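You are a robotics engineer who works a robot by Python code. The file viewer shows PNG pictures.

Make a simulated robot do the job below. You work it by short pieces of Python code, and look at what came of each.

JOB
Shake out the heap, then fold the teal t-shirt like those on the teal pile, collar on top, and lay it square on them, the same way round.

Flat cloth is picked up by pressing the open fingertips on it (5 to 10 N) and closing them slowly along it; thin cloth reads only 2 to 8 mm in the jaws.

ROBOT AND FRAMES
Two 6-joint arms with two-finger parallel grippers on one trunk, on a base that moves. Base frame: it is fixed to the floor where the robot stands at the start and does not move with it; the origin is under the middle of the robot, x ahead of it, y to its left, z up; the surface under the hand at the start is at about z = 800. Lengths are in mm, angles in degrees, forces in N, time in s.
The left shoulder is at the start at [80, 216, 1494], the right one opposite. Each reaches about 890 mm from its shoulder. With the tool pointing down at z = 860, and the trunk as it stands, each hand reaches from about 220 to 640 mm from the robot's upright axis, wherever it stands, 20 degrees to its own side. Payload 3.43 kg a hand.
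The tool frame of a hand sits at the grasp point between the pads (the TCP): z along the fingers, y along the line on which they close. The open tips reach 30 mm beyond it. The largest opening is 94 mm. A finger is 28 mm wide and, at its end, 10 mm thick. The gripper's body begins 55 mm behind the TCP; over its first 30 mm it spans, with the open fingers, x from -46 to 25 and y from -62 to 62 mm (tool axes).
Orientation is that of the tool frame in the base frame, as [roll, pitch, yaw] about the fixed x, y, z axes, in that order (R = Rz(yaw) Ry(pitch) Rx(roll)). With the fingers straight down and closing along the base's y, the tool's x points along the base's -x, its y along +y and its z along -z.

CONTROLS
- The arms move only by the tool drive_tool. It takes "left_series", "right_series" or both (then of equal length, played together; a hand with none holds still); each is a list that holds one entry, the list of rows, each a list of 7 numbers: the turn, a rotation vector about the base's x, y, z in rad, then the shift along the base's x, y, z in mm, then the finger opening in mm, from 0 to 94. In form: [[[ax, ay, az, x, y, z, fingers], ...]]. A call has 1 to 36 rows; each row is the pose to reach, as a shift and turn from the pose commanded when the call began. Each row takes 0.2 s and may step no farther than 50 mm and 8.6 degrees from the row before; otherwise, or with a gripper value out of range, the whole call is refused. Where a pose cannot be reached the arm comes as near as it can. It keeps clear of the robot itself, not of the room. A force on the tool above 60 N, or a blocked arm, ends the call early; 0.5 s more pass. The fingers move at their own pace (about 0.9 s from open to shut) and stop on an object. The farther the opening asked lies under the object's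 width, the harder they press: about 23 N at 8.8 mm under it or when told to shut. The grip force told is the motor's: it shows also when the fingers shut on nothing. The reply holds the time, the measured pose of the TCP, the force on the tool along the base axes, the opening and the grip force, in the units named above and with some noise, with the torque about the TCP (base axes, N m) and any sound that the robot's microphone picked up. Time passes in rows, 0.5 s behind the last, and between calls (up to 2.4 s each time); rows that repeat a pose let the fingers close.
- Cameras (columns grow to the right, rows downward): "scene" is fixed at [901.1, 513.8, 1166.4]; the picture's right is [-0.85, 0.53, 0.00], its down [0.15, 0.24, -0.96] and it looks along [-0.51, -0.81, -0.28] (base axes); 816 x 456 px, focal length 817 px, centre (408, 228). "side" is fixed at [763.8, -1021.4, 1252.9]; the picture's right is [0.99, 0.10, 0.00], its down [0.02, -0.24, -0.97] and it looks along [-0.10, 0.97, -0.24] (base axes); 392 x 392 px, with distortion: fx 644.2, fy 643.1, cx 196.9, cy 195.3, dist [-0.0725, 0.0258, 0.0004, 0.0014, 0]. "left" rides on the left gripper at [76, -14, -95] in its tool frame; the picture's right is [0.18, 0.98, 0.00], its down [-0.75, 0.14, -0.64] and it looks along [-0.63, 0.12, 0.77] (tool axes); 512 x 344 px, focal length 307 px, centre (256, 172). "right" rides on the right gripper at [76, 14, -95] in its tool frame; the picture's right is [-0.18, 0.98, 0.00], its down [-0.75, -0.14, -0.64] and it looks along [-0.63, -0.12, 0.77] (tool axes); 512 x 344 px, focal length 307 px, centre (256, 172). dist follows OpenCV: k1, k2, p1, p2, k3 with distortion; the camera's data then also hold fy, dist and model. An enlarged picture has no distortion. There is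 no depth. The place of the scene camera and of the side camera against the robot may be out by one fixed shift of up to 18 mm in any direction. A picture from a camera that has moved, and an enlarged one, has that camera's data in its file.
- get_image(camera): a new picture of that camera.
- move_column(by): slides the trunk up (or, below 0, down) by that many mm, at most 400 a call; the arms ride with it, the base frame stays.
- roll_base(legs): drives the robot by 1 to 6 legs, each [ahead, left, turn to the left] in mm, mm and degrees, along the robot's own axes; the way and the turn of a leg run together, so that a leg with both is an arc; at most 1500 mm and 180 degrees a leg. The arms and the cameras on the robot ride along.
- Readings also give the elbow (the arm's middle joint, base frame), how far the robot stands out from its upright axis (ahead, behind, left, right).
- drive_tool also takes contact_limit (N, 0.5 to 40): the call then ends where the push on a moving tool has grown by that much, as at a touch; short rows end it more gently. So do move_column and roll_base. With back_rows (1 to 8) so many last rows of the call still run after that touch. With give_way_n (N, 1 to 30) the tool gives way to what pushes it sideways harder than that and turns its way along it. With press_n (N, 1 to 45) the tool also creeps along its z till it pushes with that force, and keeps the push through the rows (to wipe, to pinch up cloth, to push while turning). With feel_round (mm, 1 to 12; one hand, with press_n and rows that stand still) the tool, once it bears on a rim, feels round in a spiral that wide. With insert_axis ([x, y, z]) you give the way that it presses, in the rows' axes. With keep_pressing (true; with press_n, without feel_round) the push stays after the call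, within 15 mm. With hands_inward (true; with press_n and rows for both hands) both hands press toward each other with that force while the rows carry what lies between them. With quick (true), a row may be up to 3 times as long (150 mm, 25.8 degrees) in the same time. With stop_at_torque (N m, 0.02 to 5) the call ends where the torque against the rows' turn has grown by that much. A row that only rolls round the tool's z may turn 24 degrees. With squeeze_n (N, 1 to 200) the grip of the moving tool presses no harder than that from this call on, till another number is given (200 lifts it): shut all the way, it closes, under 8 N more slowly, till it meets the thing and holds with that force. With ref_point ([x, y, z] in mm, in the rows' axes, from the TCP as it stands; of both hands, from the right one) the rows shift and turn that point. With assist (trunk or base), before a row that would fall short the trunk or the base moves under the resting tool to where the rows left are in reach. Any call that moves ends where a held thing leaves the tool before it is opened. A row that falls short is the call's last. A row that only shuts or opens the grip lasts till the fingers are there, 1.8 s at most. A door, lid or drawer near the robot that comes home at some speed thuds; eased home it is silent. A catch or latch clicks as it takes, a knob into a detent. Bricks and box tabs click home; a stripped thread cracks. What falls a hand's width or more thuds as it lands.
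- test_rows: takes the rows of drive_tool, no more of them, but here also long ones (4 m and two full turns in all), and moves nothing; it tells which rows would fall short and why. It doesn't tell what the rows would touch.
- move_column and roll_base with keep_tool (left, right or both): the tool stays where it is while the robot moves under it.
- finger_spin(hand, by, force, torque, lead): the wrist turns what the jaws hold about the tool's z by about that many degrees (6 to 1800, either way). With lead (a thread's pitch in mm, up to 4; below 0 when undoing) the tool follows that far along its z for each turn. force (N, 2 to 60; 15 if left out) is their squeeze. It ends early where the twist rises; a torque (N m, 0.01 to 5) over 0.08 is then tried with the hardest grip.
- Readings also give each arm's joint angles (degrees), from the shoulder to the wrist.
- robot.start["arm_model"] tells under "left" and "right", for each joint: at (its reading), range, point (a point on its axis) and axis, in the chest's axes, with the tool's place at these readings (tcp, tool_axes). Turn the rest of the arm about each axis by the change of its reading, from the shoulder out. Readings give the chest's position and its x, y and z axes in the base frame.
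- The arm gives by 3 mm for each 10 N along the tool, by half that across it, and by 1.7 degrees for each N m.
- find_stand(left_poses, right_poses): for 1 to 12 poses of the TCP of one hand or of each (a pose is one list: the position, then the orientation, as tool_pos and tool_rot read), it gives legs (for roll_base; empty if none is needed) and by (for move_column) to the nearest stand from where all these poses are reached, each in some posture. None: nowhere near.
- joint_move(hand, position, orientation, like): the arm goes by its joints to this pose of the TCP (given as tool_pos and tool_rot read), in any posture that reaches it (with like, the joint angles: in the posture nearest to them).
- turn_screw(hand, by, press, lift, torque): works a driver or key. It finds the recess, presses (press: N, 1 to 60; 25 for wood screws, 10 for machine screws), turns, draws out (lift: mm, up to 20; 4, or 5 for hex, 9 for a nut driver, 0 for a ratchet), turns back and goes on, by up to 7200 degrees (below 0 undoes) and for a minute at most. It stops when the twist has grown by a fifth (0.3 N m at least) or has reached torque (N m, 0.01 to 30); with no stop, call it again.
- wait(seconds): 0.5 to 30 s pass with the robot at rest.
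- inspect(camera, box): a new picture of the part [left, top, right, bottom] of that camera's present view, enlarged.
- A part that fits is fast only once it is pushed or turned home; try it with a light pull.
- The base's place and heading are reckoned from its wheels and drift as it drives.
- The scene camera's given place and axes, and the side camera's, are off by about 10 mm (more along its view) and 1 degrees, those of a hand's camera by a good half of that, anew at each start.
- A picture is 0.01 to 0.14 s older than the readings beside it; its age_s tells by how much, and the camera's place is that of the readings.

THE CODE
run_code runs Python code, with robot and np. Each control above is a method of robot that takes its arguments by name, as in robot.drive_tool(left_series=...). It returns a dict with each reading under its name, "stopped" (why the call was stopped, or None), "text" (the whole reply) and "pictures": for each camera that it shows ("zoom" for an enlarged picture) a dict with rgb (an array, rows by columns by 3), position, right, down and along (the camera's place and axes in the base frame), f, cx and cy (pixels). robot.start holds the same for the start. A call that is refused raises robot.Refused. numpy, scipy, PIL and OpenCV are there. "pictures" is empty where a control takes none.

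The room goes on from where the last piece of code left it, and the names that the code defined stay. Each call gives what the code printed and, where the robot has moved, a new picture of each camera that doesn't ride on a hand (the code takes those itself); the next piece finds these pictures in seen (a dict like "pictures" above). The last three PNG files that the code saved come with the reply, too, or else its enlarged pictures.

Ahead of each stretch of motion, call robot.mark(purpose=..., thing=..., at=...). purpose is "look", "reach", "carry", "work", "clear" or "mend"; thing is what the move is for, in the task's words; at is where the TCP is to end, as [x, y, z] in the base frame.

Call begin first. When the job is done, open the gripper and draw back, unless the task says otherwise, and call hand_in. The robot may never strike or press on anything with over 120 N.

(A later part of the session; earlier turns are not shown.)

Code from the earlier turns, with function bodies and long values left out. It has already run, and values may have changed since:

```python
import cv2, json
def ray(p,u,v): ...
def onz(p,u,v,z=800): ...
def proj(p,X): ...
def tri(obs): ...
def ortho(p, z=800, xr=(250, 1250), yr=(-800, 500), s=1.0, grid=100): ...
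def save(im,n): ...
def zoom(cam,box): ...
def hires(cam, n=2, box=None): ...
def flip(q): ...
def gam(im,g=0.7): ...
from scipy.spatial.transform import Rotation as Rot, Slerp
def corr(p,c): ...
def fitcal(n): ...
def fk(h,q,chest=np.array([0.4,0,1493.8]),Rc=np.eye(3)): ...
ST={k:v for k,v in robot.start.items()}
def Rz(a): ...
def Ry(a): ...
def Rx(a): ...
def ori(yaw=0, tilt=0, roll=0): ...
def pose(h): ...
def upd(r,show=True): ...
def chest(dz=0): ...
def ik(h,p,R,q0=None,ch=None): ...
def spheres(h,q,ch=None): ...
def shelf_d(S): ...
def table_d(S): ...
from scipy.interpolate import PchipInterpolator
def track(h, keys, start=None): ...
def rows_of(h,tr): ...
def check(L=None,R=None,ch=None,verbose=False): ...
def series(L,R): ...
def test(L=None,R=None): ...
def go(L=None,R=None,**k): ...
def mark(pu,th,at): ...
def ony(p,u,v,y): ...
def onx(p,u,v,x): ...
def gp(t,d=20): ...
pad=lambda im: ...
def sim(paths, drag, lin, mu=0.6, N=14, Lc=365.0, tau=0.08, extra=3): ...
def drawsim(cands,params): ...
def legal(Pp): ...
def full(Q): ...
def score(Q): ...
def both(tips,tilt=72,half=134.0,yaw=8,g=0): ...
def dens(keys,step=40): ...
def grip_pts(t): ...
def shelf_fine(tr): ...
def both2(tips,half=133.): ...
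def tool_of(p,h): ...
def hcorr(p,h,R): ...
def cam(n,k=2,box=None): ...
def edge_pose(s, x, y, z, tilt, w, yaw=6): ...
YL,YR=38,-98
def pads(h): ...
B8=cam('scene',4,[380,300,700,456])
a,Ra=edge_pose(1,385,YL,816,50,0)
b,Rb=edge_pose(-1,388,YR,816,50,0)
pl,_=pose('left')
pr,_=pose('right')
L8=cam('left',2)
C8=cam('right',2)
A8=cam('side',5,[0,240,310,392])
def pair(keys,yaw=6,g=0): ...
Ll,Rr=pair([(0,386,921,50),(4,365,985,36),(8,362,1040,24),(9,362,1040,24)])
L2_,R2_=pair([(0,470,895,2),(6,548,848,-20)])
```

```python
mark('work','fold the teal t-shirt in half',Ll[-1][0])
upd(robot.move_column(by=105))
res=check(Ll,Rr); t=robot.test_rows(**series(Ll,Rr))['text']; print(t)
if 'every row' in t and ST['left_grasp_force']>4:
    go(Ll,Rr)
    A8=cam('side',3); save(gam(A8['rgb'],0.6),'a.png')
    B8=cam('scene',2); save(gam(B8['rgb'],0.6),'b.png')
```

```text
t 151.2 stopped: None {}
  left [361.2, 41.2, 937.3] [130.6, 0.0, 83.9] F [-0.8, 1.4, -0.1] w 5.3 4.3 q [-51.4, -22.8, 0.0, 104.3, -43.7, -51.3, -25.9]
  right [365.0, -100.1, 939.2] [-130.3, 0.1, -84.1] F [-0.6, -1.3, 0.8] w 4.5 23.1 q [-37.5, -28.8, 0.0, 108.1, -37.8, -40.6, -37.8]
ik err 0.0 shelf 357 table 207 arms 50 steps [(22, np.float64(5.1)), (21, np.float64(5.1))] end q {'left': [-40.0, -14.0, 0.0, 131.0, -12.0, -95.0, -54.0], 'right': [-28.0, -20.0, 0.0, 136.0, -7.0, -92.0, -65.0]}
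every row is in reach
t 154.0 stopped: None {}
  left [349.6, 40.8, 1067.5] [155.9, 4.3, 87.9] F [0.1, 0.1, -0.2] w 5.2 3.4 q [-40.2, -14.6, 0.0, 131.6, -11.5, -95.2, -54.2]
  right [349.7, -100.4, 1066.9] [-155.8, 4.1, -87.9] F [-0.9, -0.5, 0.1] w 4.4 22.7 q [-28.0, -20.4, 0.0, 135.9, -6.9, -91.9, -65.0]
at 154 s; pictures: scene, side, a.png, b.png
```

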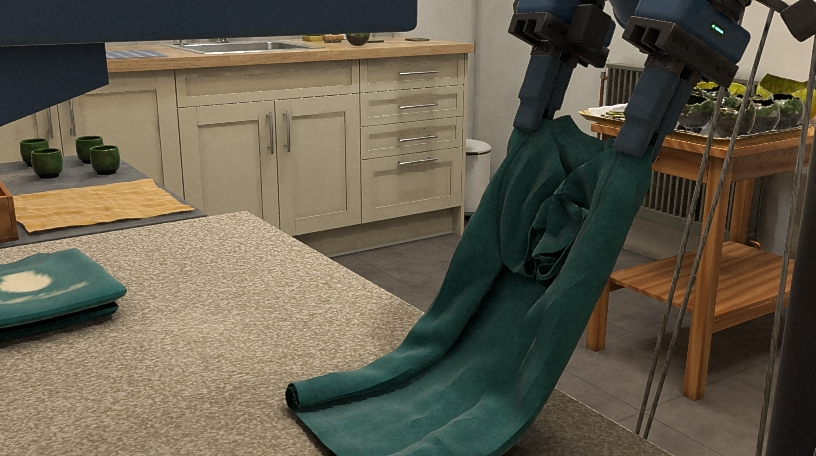

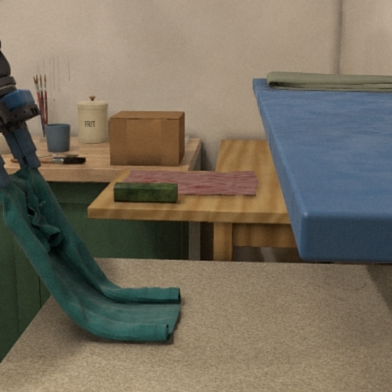

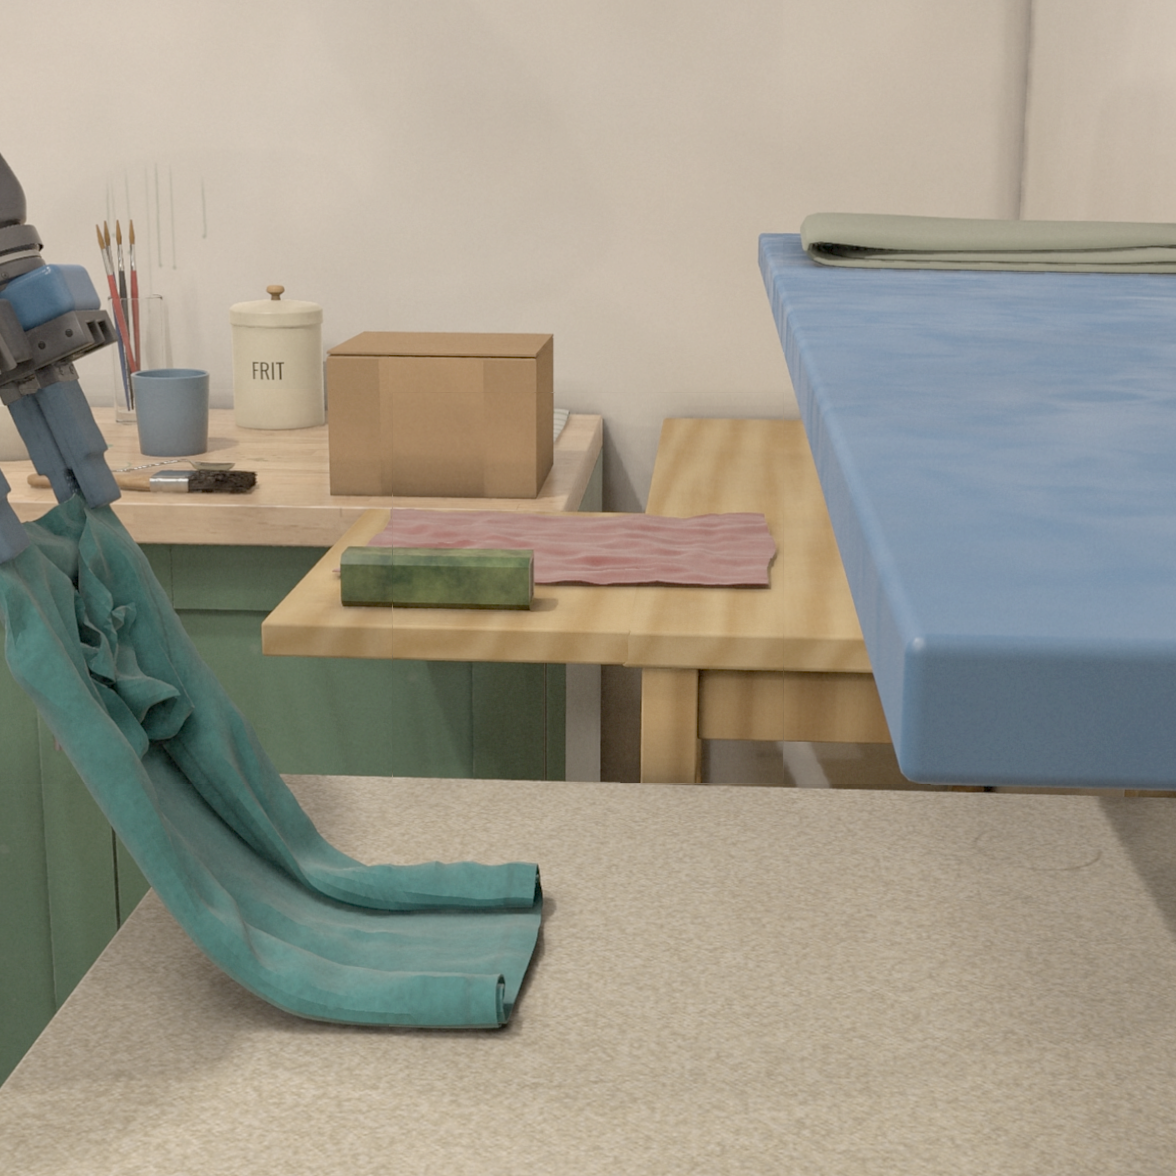

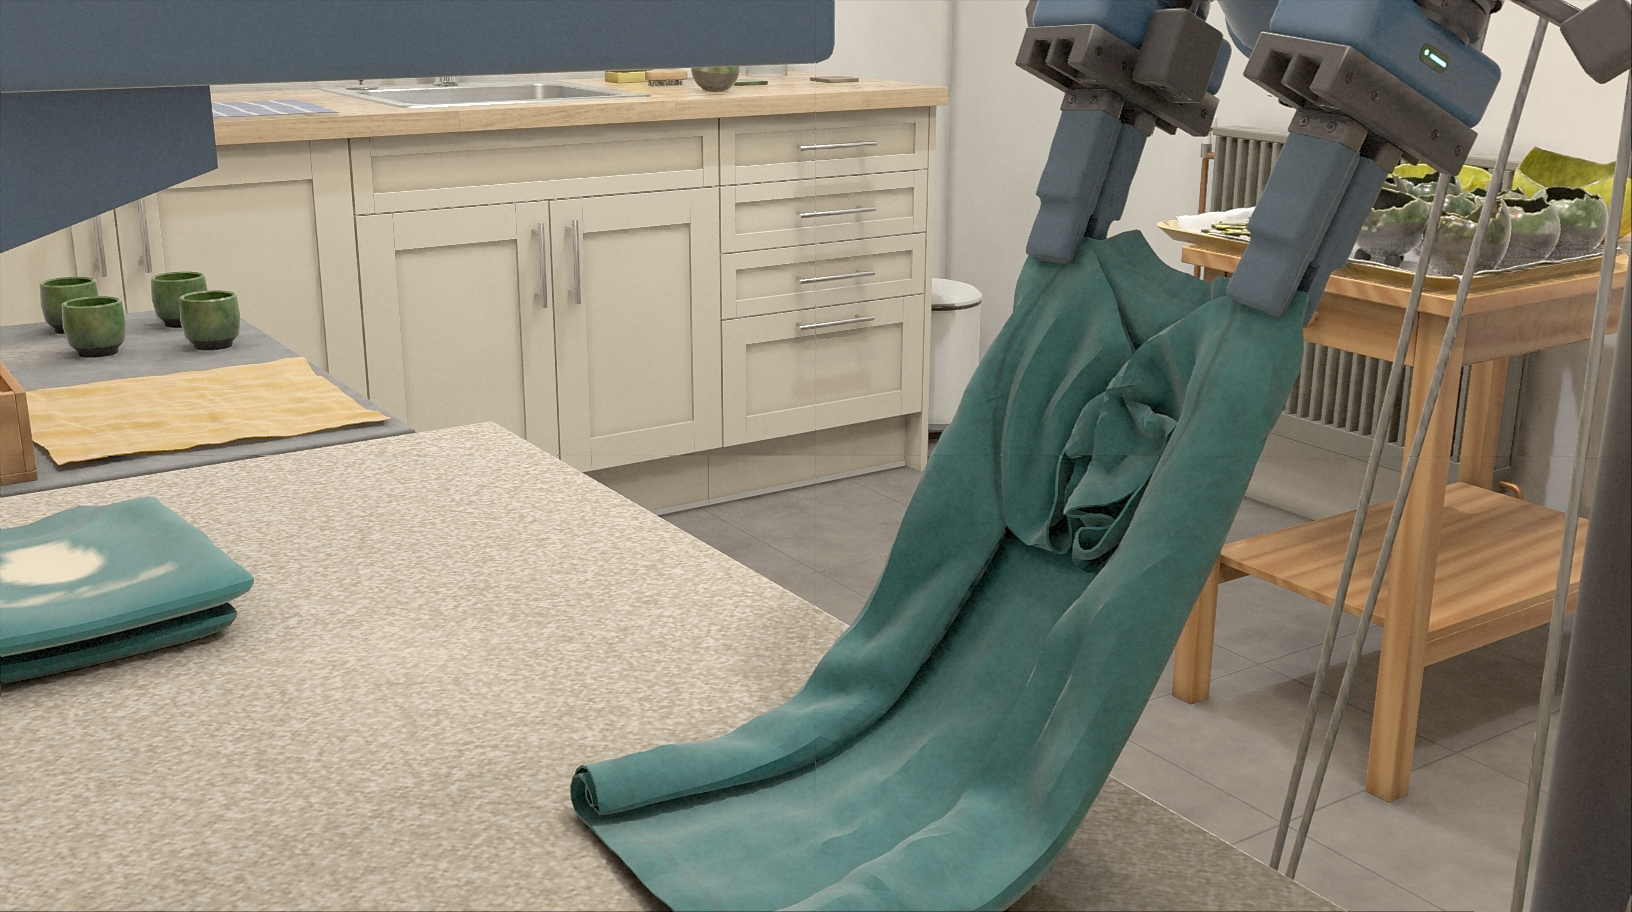

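```python
print(onz(A8,503,1027,801),onz(A8,535,950,804),onz(A8,542,905,805),onz(A8,538,865,822),onz(B8,672,911,803),onz(B8,580,815,803),tri([(A8,497,976),(B8,590,767)]))
print(onz(A8,330,1022,801),onz(B8,1040,880,803))
L8=cam('left',2); C8=cam('right',2); save(gam(np.hstack([np.rot90(L8['rgb'],-1),np.rot90(C8['rgb'],1)]),0.6),'l.png')
```

```text
[ 619.59095842 -113.38220896  801.        ] [624.6581086  -22.36956268 804.        ] [620.82697829  40.23674956 805.        ] [615.90791468  61.01846767 822.        ] [621.68713921 -17.38112955 803.        ] [ 621.95543193 -110.97175639  803.        ] (array([ 616.47939992, -109.22320606,  827.27126542]), [0.4, 0.4])
[ 528.93908787 -116.53435974  801.        ] [474.44112677  43.08329154 803.        ]
at 154 s; pictures: l.png
```

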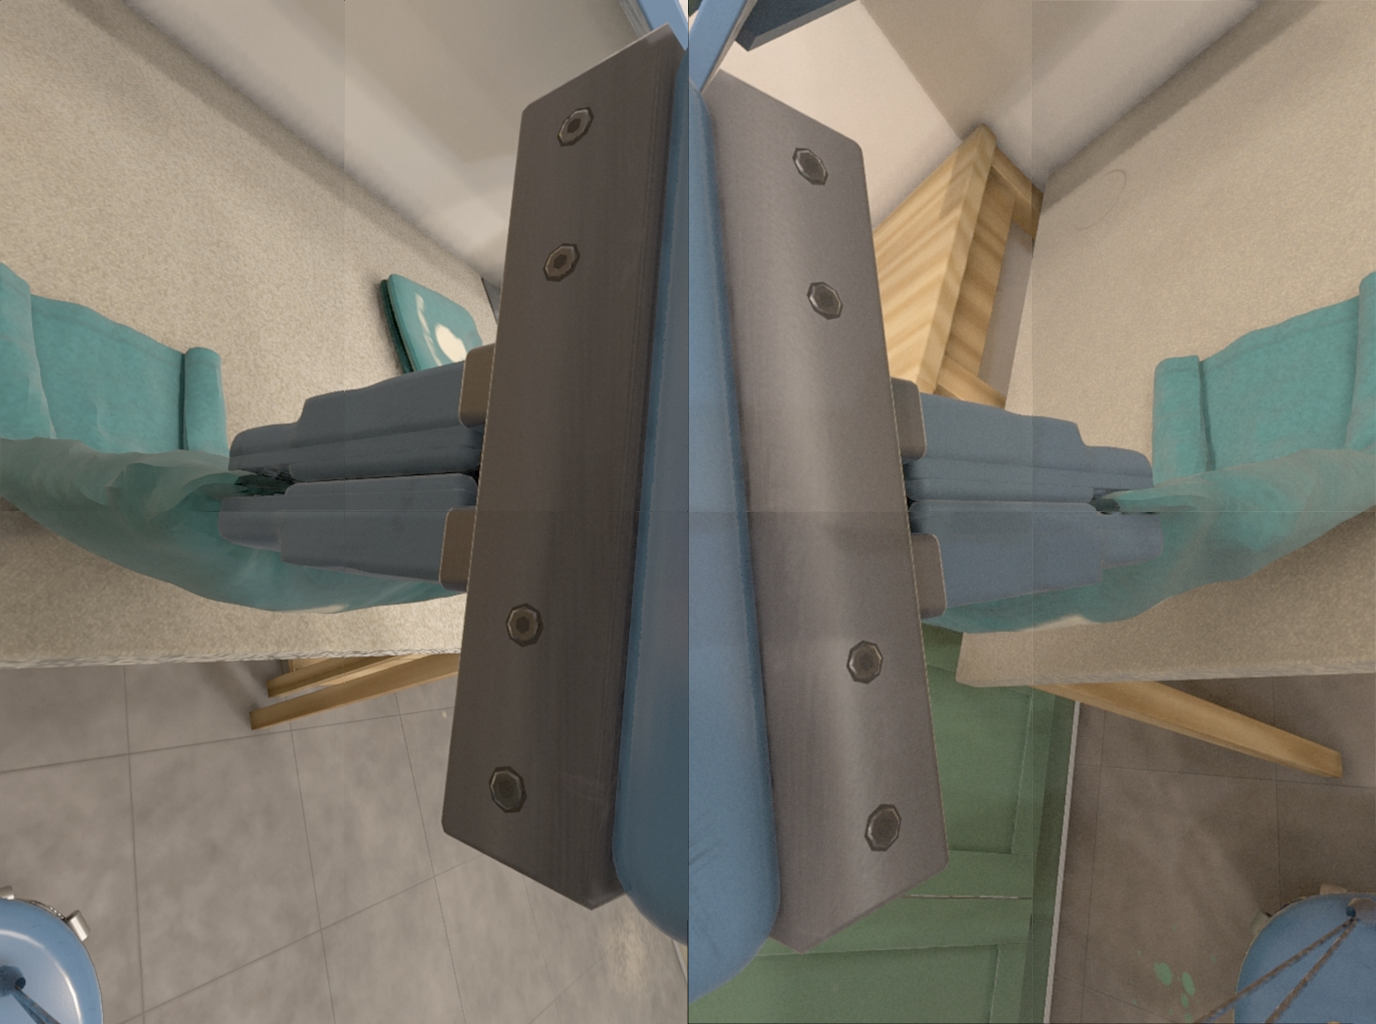

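```python
print('cable foot',tri([(L8,978,687-8),(C8,1023-912,1355-688)]), 'base front at z', [onz(C8,1023-895,1340-688,z).round() for z in (200,300,400)])
for y in (0,-50,50): print('cable up',ony(B8,1275,870,y).round(),ony(B8,1540,40,y).round())
Ll,Rr=pair([(0,362,1040,24),(3,322,1058,25),(4,322,1058,25),(8,400,1035,12),(12,468,1000,2)])
res=check(Ll,Rr); t=robot.test_rows(**series(Ll,Rr))['text']; print(t)
if 'every row' in t:
    mark('work','fold the teal t-shirt in half',Ll[-1][0])
    go(Ll,Rr)
    A8=cam('side',4,[0,130,260,392]); save(gam(A8['rgb'],0.6),'a.png')
    B8=cam('scene',2); save(gam(B8['rgb'],0.6),'b.png')
```

```text
cable foot (array([243.75202041, -27.40135973, 708.19799293]), [17.7, 17.7]) base front at z [array([231., 169., 200.]), array([239., 131., 300.]), array([246.,  94., 400.])]
cable up [275.   0. 724.] [ 143.    0. 1148.]
cable up [217. -50. 680.] [  72.  -50. 1145.]
cable up [334.  50. 768.] [ 215.   50. 1151.]
ik err 0.0 shelf 215 table 261 arms 50 steps [(29, np.float64(4.3)), (29, np.float64(4.3))] end q {'left': [-23.0, 11.0, 0.0, 101.0, 4.0, -108.0, -66.0], 'right': [-15.0, 8.0, 0.0, 105.0, 4.0, -109.0, -74.0]}
every row is in reach
t 157.3 stopped: None {}
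  left [466.8, 40.4, 1030.2] [177.8, 4.6, 90.0] F [-0.3, 0.4, -0.5] w 5.2 4.5 q [-22.7, 10.4, 0.0, 100.9, 3.6, -107.5, -66.0]
  right [466.9, -100.7, 1030.3] [-177.8, 4.8, -89.8] F [-0.2, -0.8, -0.8] w 4.3 23.0 q [-14.4, 7.5, 0.0, 104.8, 4.4, -108.9, -74.1]
at 159 s; pictures: scene, side, a.png, b.png
```

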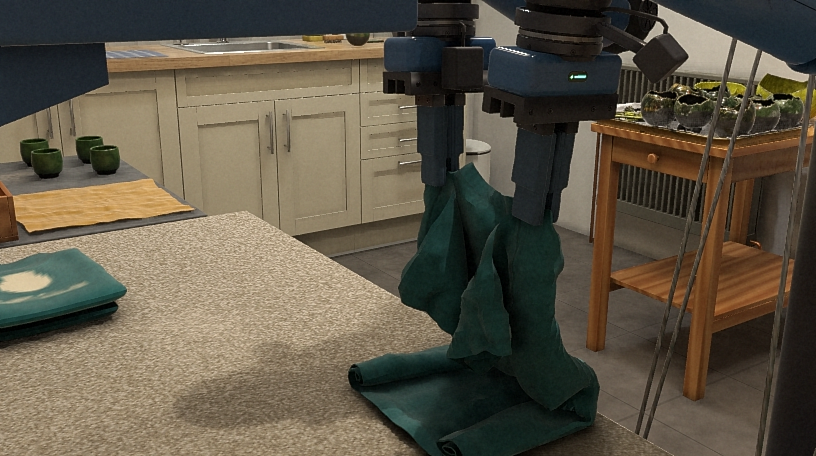

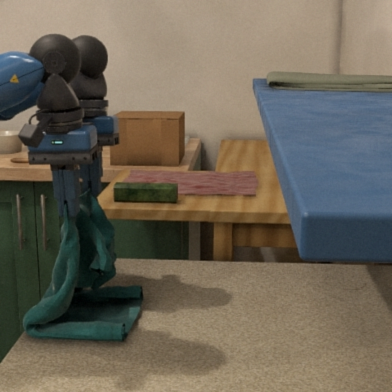

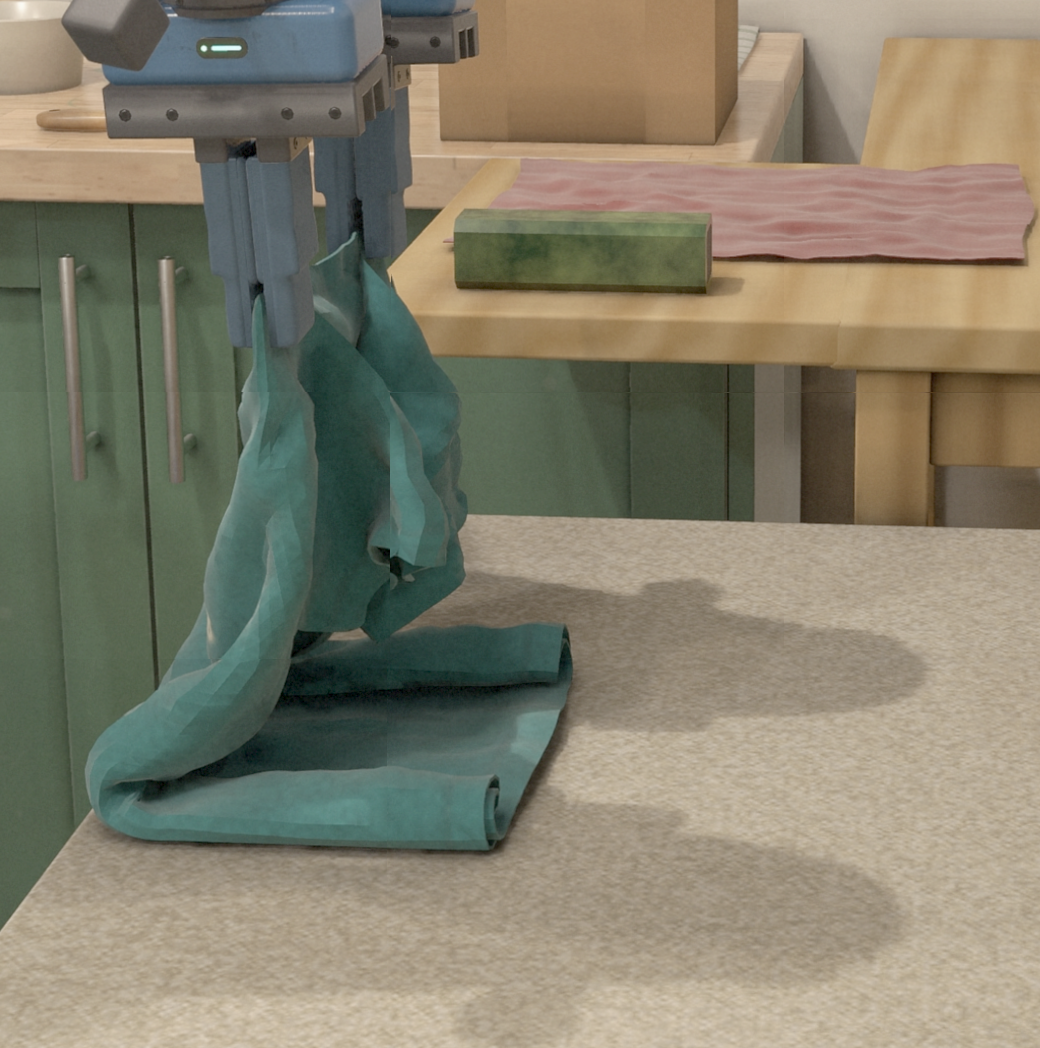

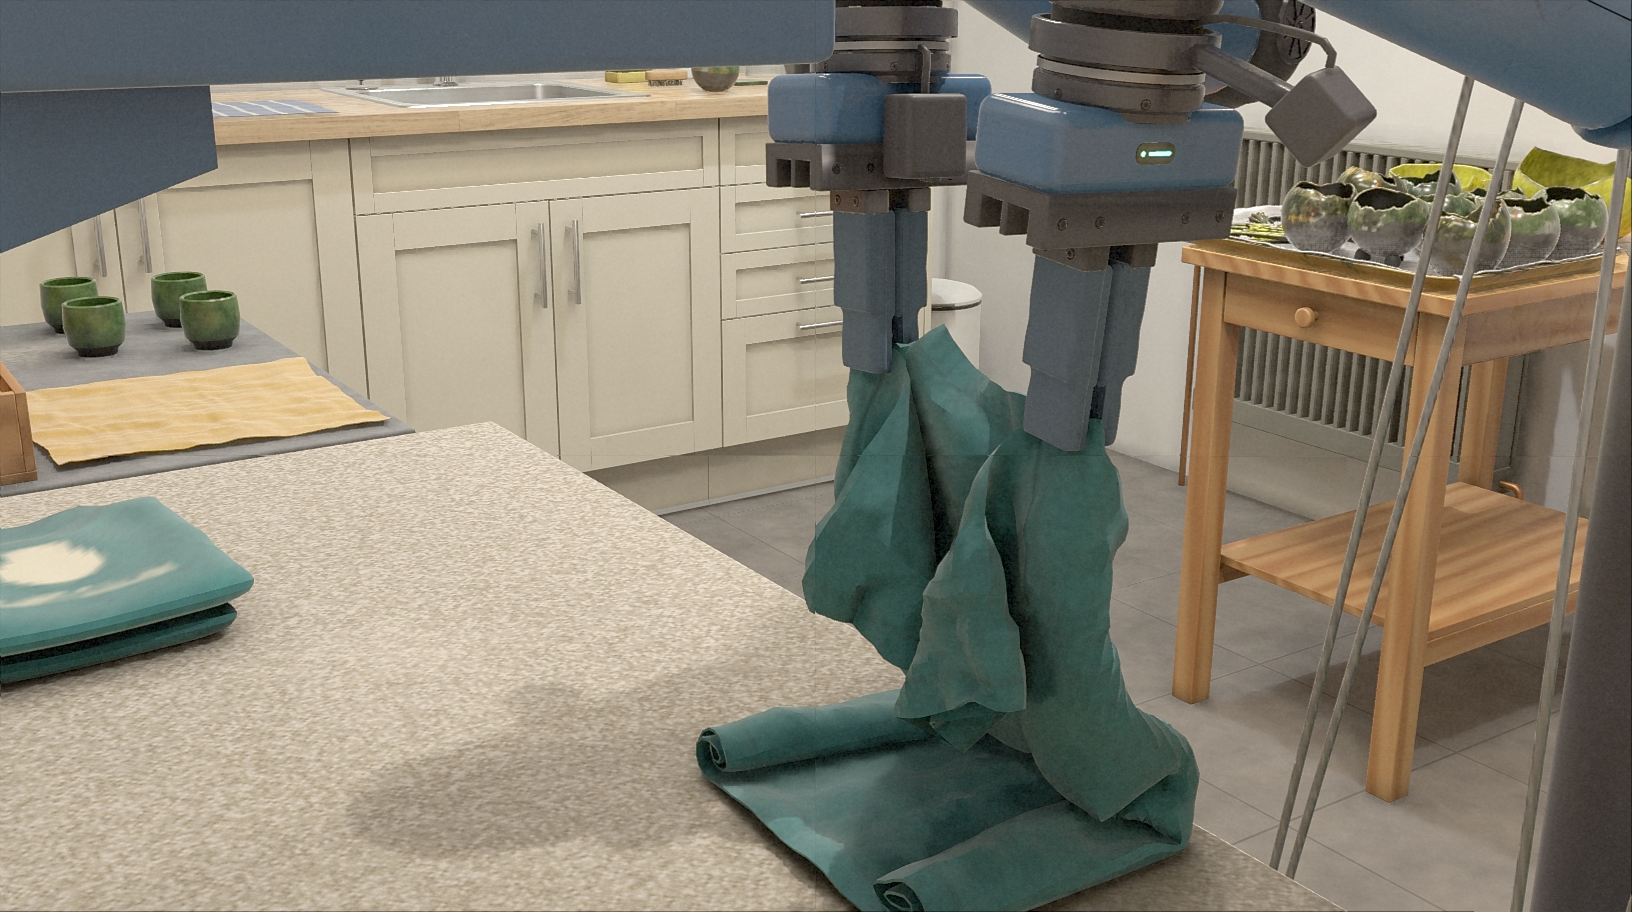

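```python
print('hem',onz(A8,495,850,801),onz(A8,545,745,804),tri([(A8,563,626),(B8,885,885)]))
print('fold',ony(A8,86,775,-115),ony(A8,130,800,-115),ony(A8,275,725,-110))
Lold=L8
L8=cam('left',4,[220,80,340,180]); C8=cam('right',4,[190,80,310,180])
save(gam(cv2.resize(np.hstack([L8['rgb'],C8['rgb']]),None,fx=1.5,fy=1.5,interpolation=cv2.INTER_CUBIC),0.5),'l.png')
```

```text
hem [ 551.6892526  -120.67169412  801.        ] [553.49509737 -27.67671987 804.        ] (array([551.80735323,  42.11028225, 827.73940089]), [4.0, 4.0])
fold [ 386.76295231 -115.          822.4700854 ] [ 404.0872508  -115.          812.58763474] [ 462.88517844 -110.          844.76005434]
at 161 s; pictures: l.png
```

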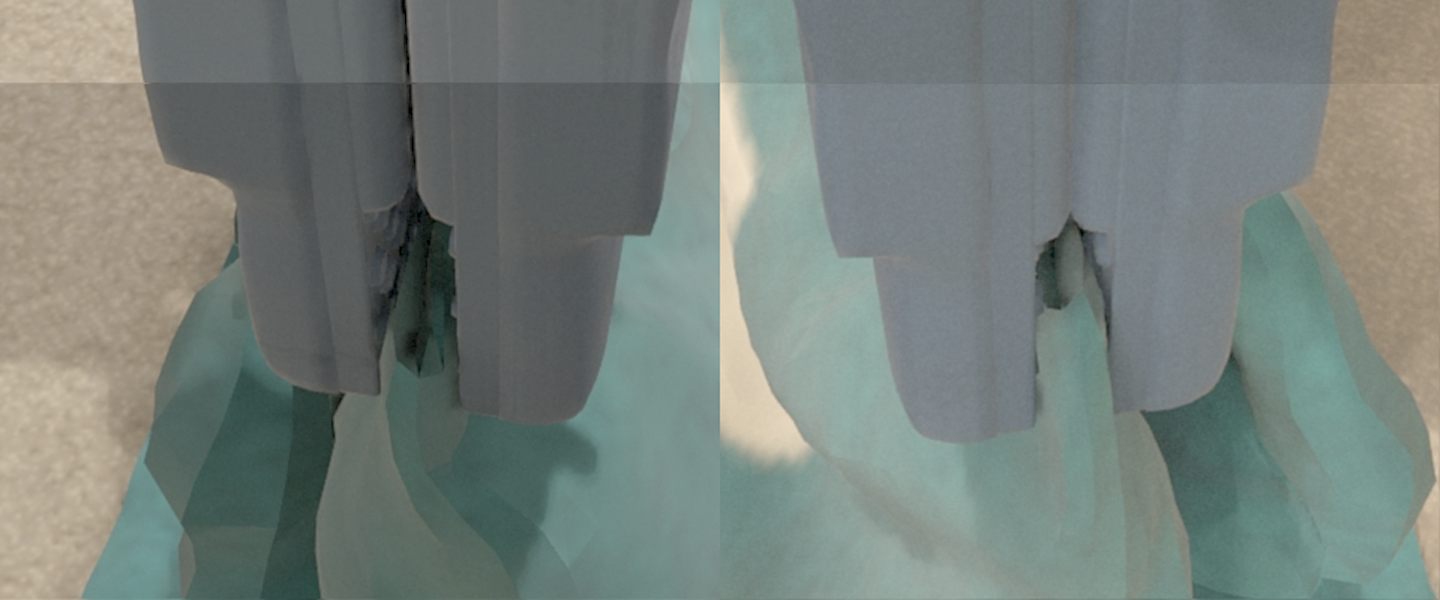

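```python
Ll,Rr=pair([(0,468,1000,2),(3,400,1028,12),(6,335,1044,24)])
res=check(Ll,Rr); t=robot.test_rows(**series(Ll,Rr))['text']; print(t)
if 'every row' in t:
    mark('mend','crease of the teal t-shirt',Ll[-1][0]-[0,0,65])
    go(Ll,Rr); upd(robot.move_column(by=-65))
    A8=cam('side',4,[0,130,260,392]); save(gam(A8['rgb'],0.6),'a.png')
    B8=cam('scene',2); save(gam(B8['rgb'],0.6),'b.png')
```

```text
ik err 0.0 shelf 243 table 269 arms 50 steps [(27, np.float64(4.2)), (27, np.float64(4.2))] end q {'left': [-45.0, -18.0, 0.0, 135.0, -13.0, -96.0, -50.0], 'right': [-32.0, -24.0, 0.0, 139.0, -8.0, -92.0, -61.0]}
every row is in reach
t 162.7 stopped: None {}
  left [323.7, 40.2, 1070.7] [156.0, 4.0, 88.0] F [-1.3, 0.6, 0.2] w 5.2 4.1 q [-44.9, -17.5, 0.0, 134.6, -13.4, -96.3, -50.2]
  right [323.5, -100.2, 1070.1] [-156.3, 4.1, -88.4] F [-1.2, -1.4, -0.3] w 4.3 22.8 q [-31.8, -24.0, 0.0, 139.1, -8.4, -92.4, -61.0]
t 164.1 stopped: None {}
  left [324.0, 39.8, 1006.2] [156.0, 4.0, 88.0] F [-0.7, 0.7, 0.9] w 5.2 4.2 q [-44.8, -17.3, 0.0, 134.5, -13.3, -96.5, -50.3]
  right [323.9, -100.8, 1006.4] [-156.3, 4.1, -88.4] F [-0.3, -0.2, 0.6] w 4.3 22.9 q [-31.6, -23.9, 0.0, 139.2, -8.3, -92.6, -61.3]
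at 165 s; pictures: scene, side, a.png, b.png
```

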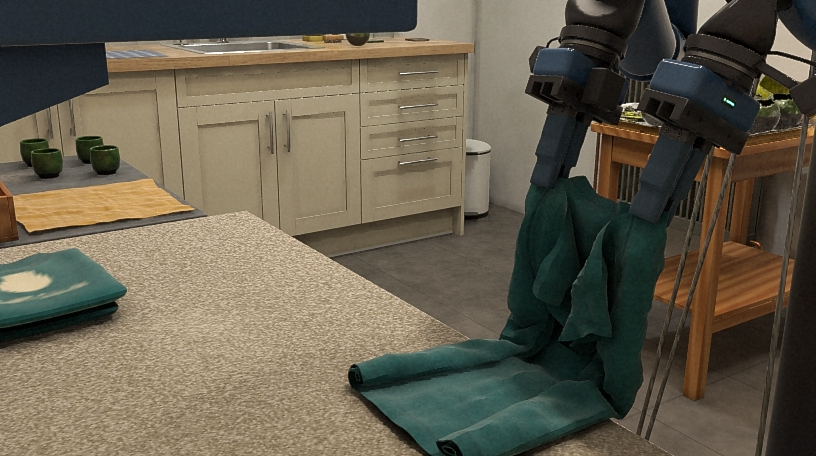

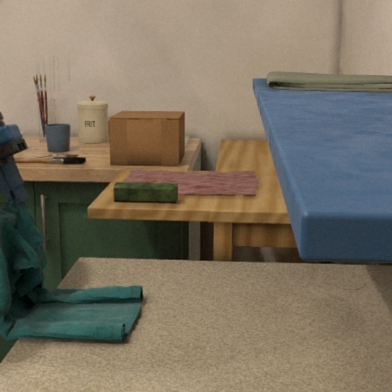

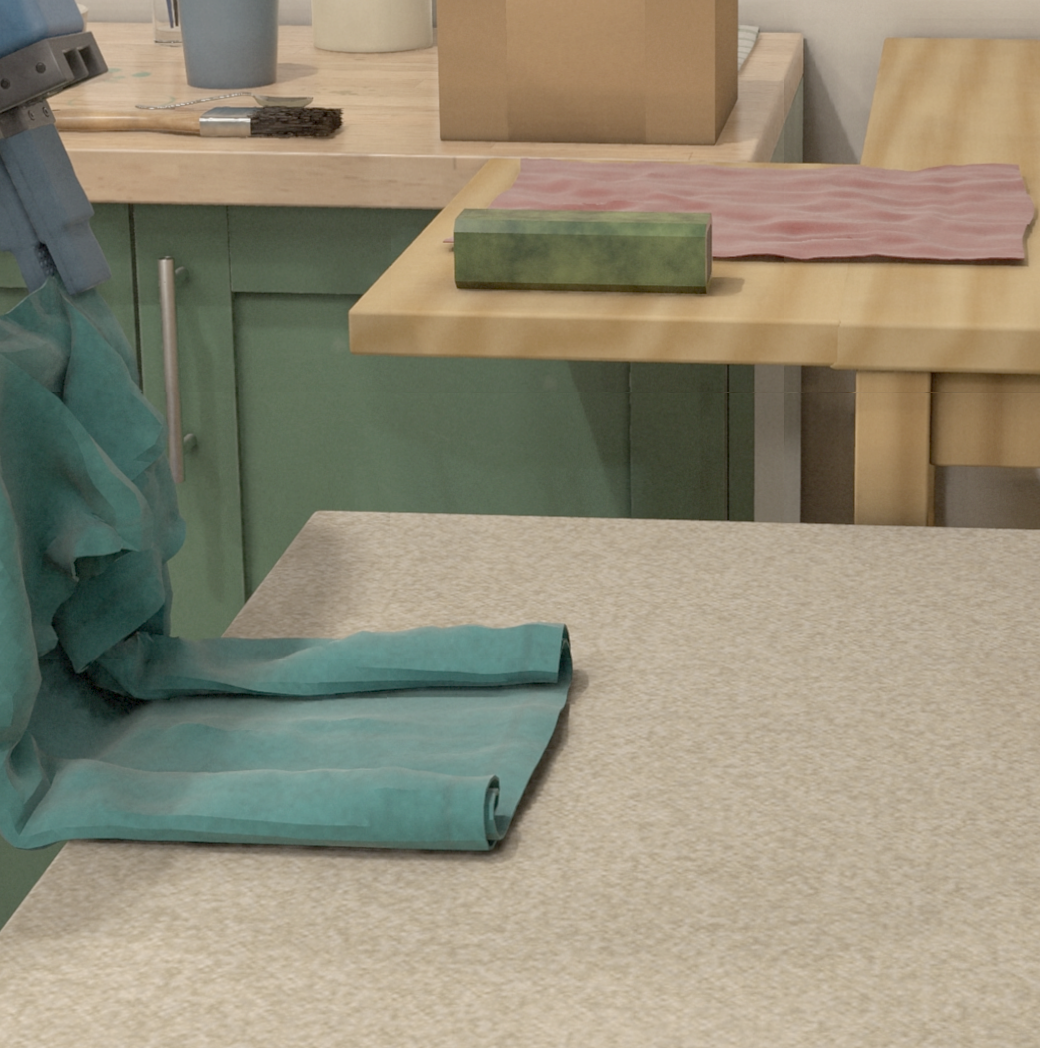

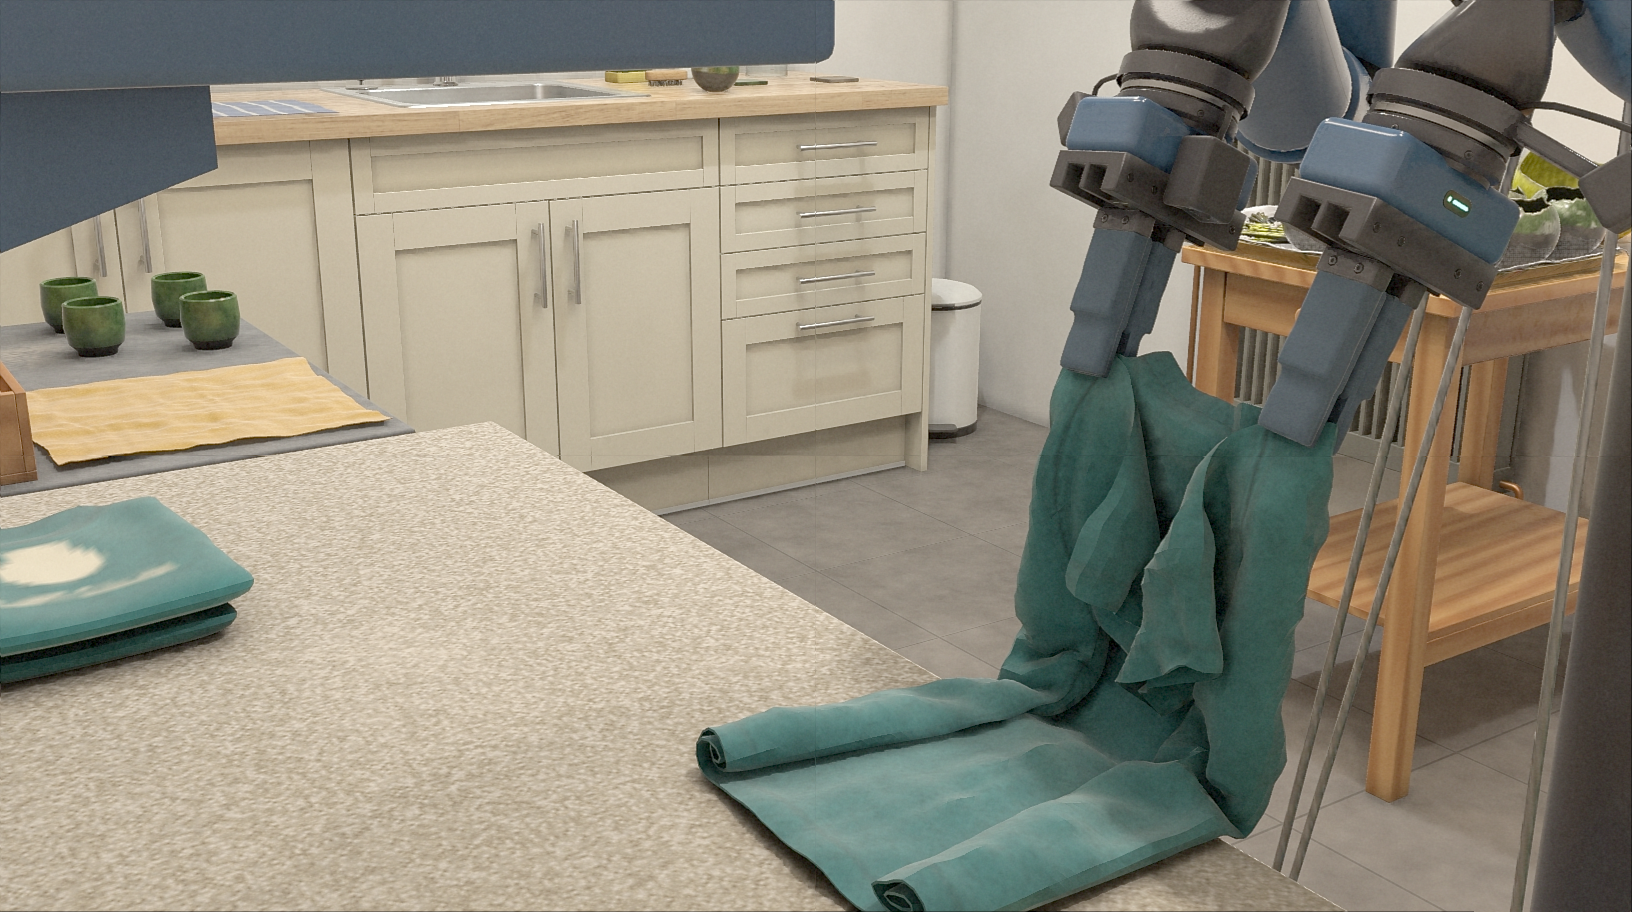

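```python
Ll,Rr=pair([(0,336,979,24),(4,410,970,10),(8,475,931,-5),(12,515,882,-16),(15,533,850,-20),(16,533,850,-20)])
res=check(Ll,Rr); t=robot.test_rows(**series(Ll,Rr))['text']; print(t)
if 'every row' in t:
    mark('work','fold the teal t-shirt in half',Ll[-1][0])
    go(Ll,Rr)
    A8=cam('side',6,[0,250,190,370]); save(gam(A8['rgb'],0.6),'a.png')
    B8=cam('scene',4,[320,280,680,456]); save(gam(B8['rgb'],0.6),'b.png')
    L8=cam('left',2); C8=cam('right',2); save(gam(np.hstack([np.rot90(L8['rgb'],-1),np.rot90(C8['rgb'],1)]),0.6),'l.png')
```

```text
ik err 0.0 shelf 99 table 92 arms 50 steps [(22, np.float64(3.9)), (22, np.float64(3.9))] end q {'left': [-17.0, 39.0, 0.0, 38.0, 10.0, -95.0, -73.0], 'right': [-11.0, 34.0, 0.0, 46.0, 8.0, -99.0, -79.0]}
every row is in reach
t 168.3 stopped: None {}
  left [542.0, 40.7, 878.4] [-160.1, 4.3, 91.5] F [-0.7, -1.5, 0.8] w 5.2 4.3 q [-16.6, 38.1, 0.0, 39.3, 10.0, -95.2, -73.3]
  right [542.6, -100.3, 877.5] [160.2, 4.3, -91.4] F [0.3, 0.2, -2.0] w 4.2 23.3 q [-10.6, 34.1, 0.0, 46.4, 8.1, -99.1, -78.9]
at 171 s; pictures: scene, side, a.png, b.png, l.png
```

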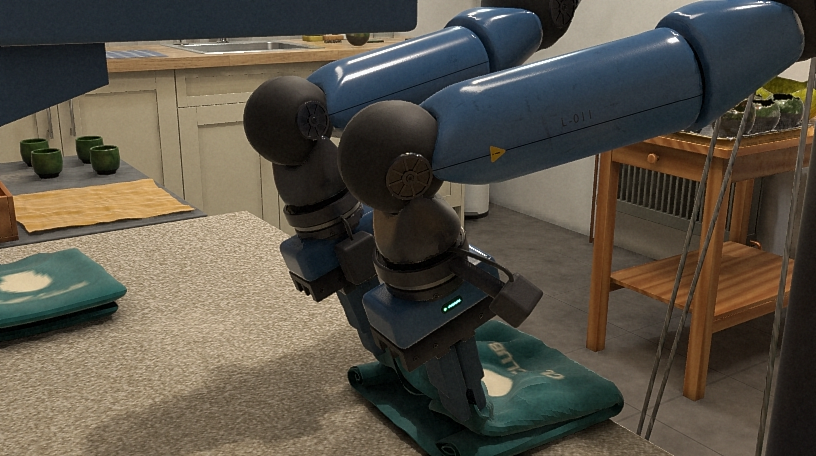

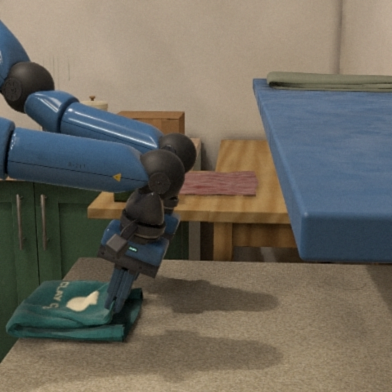

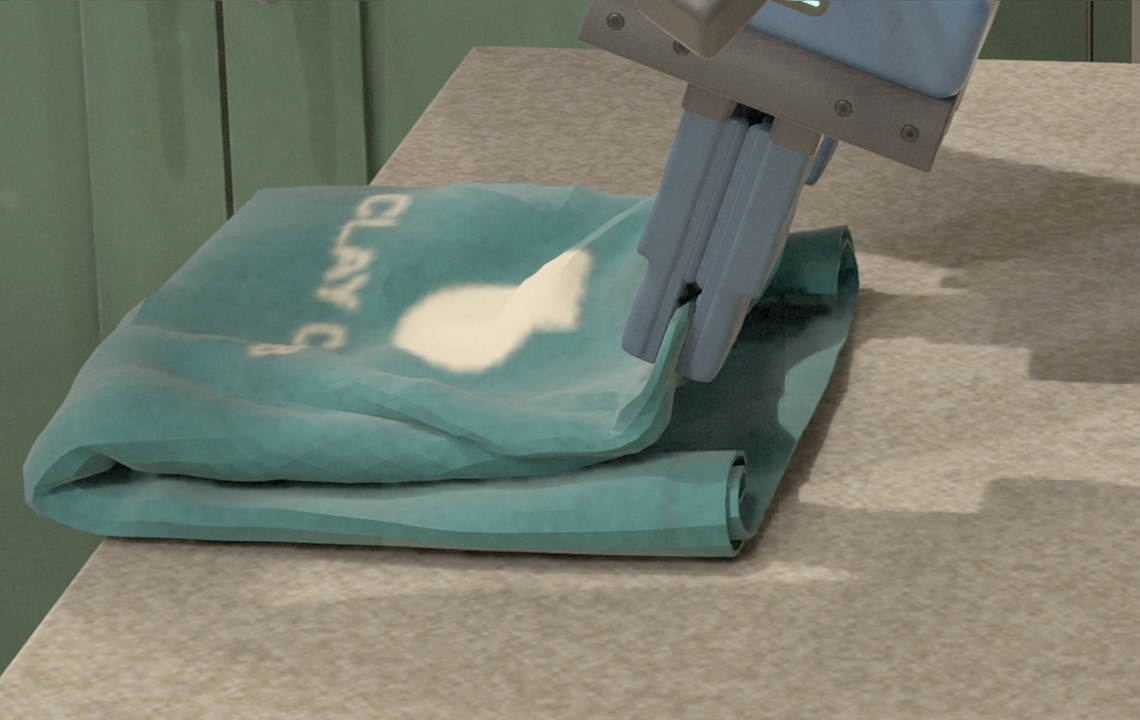

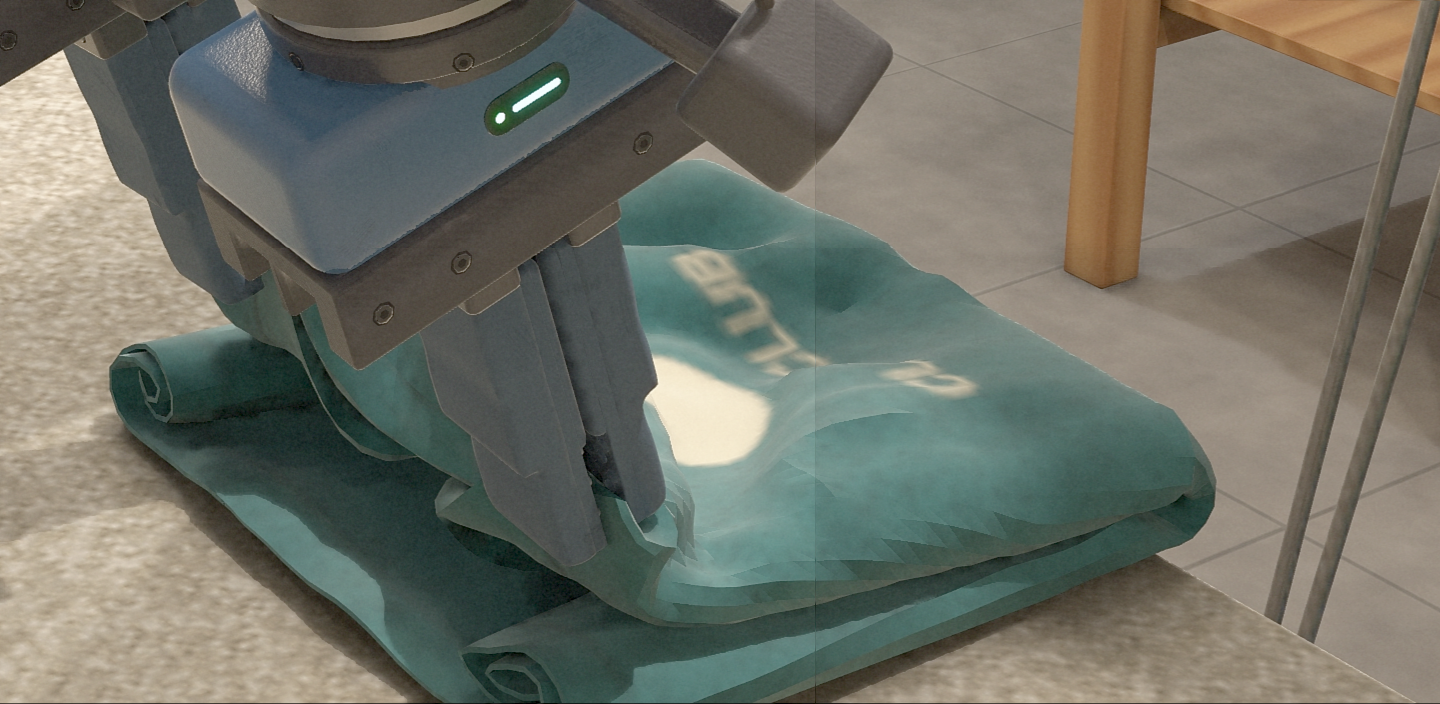

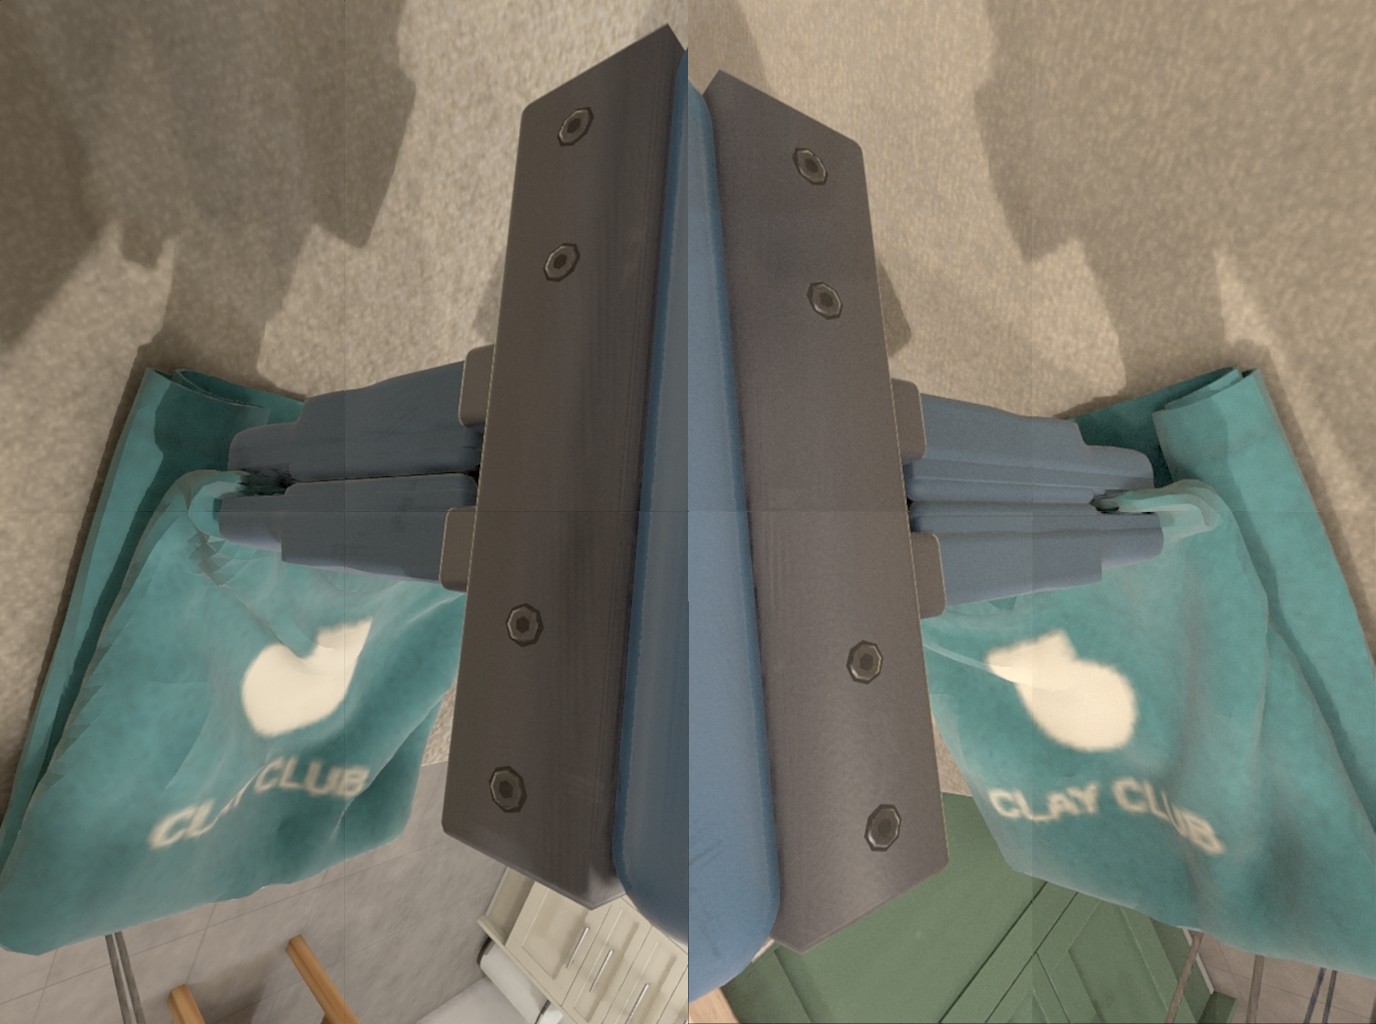

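```python
Ll,Rr=pair([(0,533,850,-20),(2,541,843,-20),(3,543,842,-20),(6,560,840,-18),(9,580,840,-14),(13,570,900,-2)])
G=[0,0,14,24,32,36,36,36,36,36,36,36,36]
Ll=[(p,R,g) for (p,R,_),g in zip(Ll,G)]; Rr=[(p,R,g) for (p,R,_),g in zip(Rr,G)]
res=check(Ll,Rr); t=robot.test_rows(**series(Ll,Rr))['text']; print(t)
if 'every row' in t:
    mark('clear','teal t-shirt',Ll[-1][0])
    go(Ll,Rr)
    A8=cam('side',6,[0,250,190,370]); save(gam(A8['rgb'],0.6),'a.png')
    B8=cam('scene',4,[320,280,680,456]); save(gam(B8['rgb'],0.6),'b.png')
    L8=cam('left',3); C8=cam('right',3)
    save(np.hstack([gam(ortho(L8,828,(330,610),(-160,100),3,20),0.6),gam(ortho(C8,828,(330,610),(-160,100),3,20),0.6)]),'o.png')
```

```text
ik err 6.0 shelf 84 table 84 arms 50 steps [(24, np.float64(3.8)), (24, np.float64(3.8))] end q {'left': [-18.0, 28.0, 0.0, 68.0, 5.0, -97.0, -72.0], 'right': [-11.0, 25.0, 0.0, 73.0, 5.0, -99.0, -78.0]}
left hand would fall short: row 6, 7, 8, 9 (row 6: the arm is stretched; short by 8.0 mm and 1.0 degrees; another posture of the arm reaches the last pose; with assist the robot looks for a place from which the rows are in reach)
at 173 s; pictures: scene, side
```

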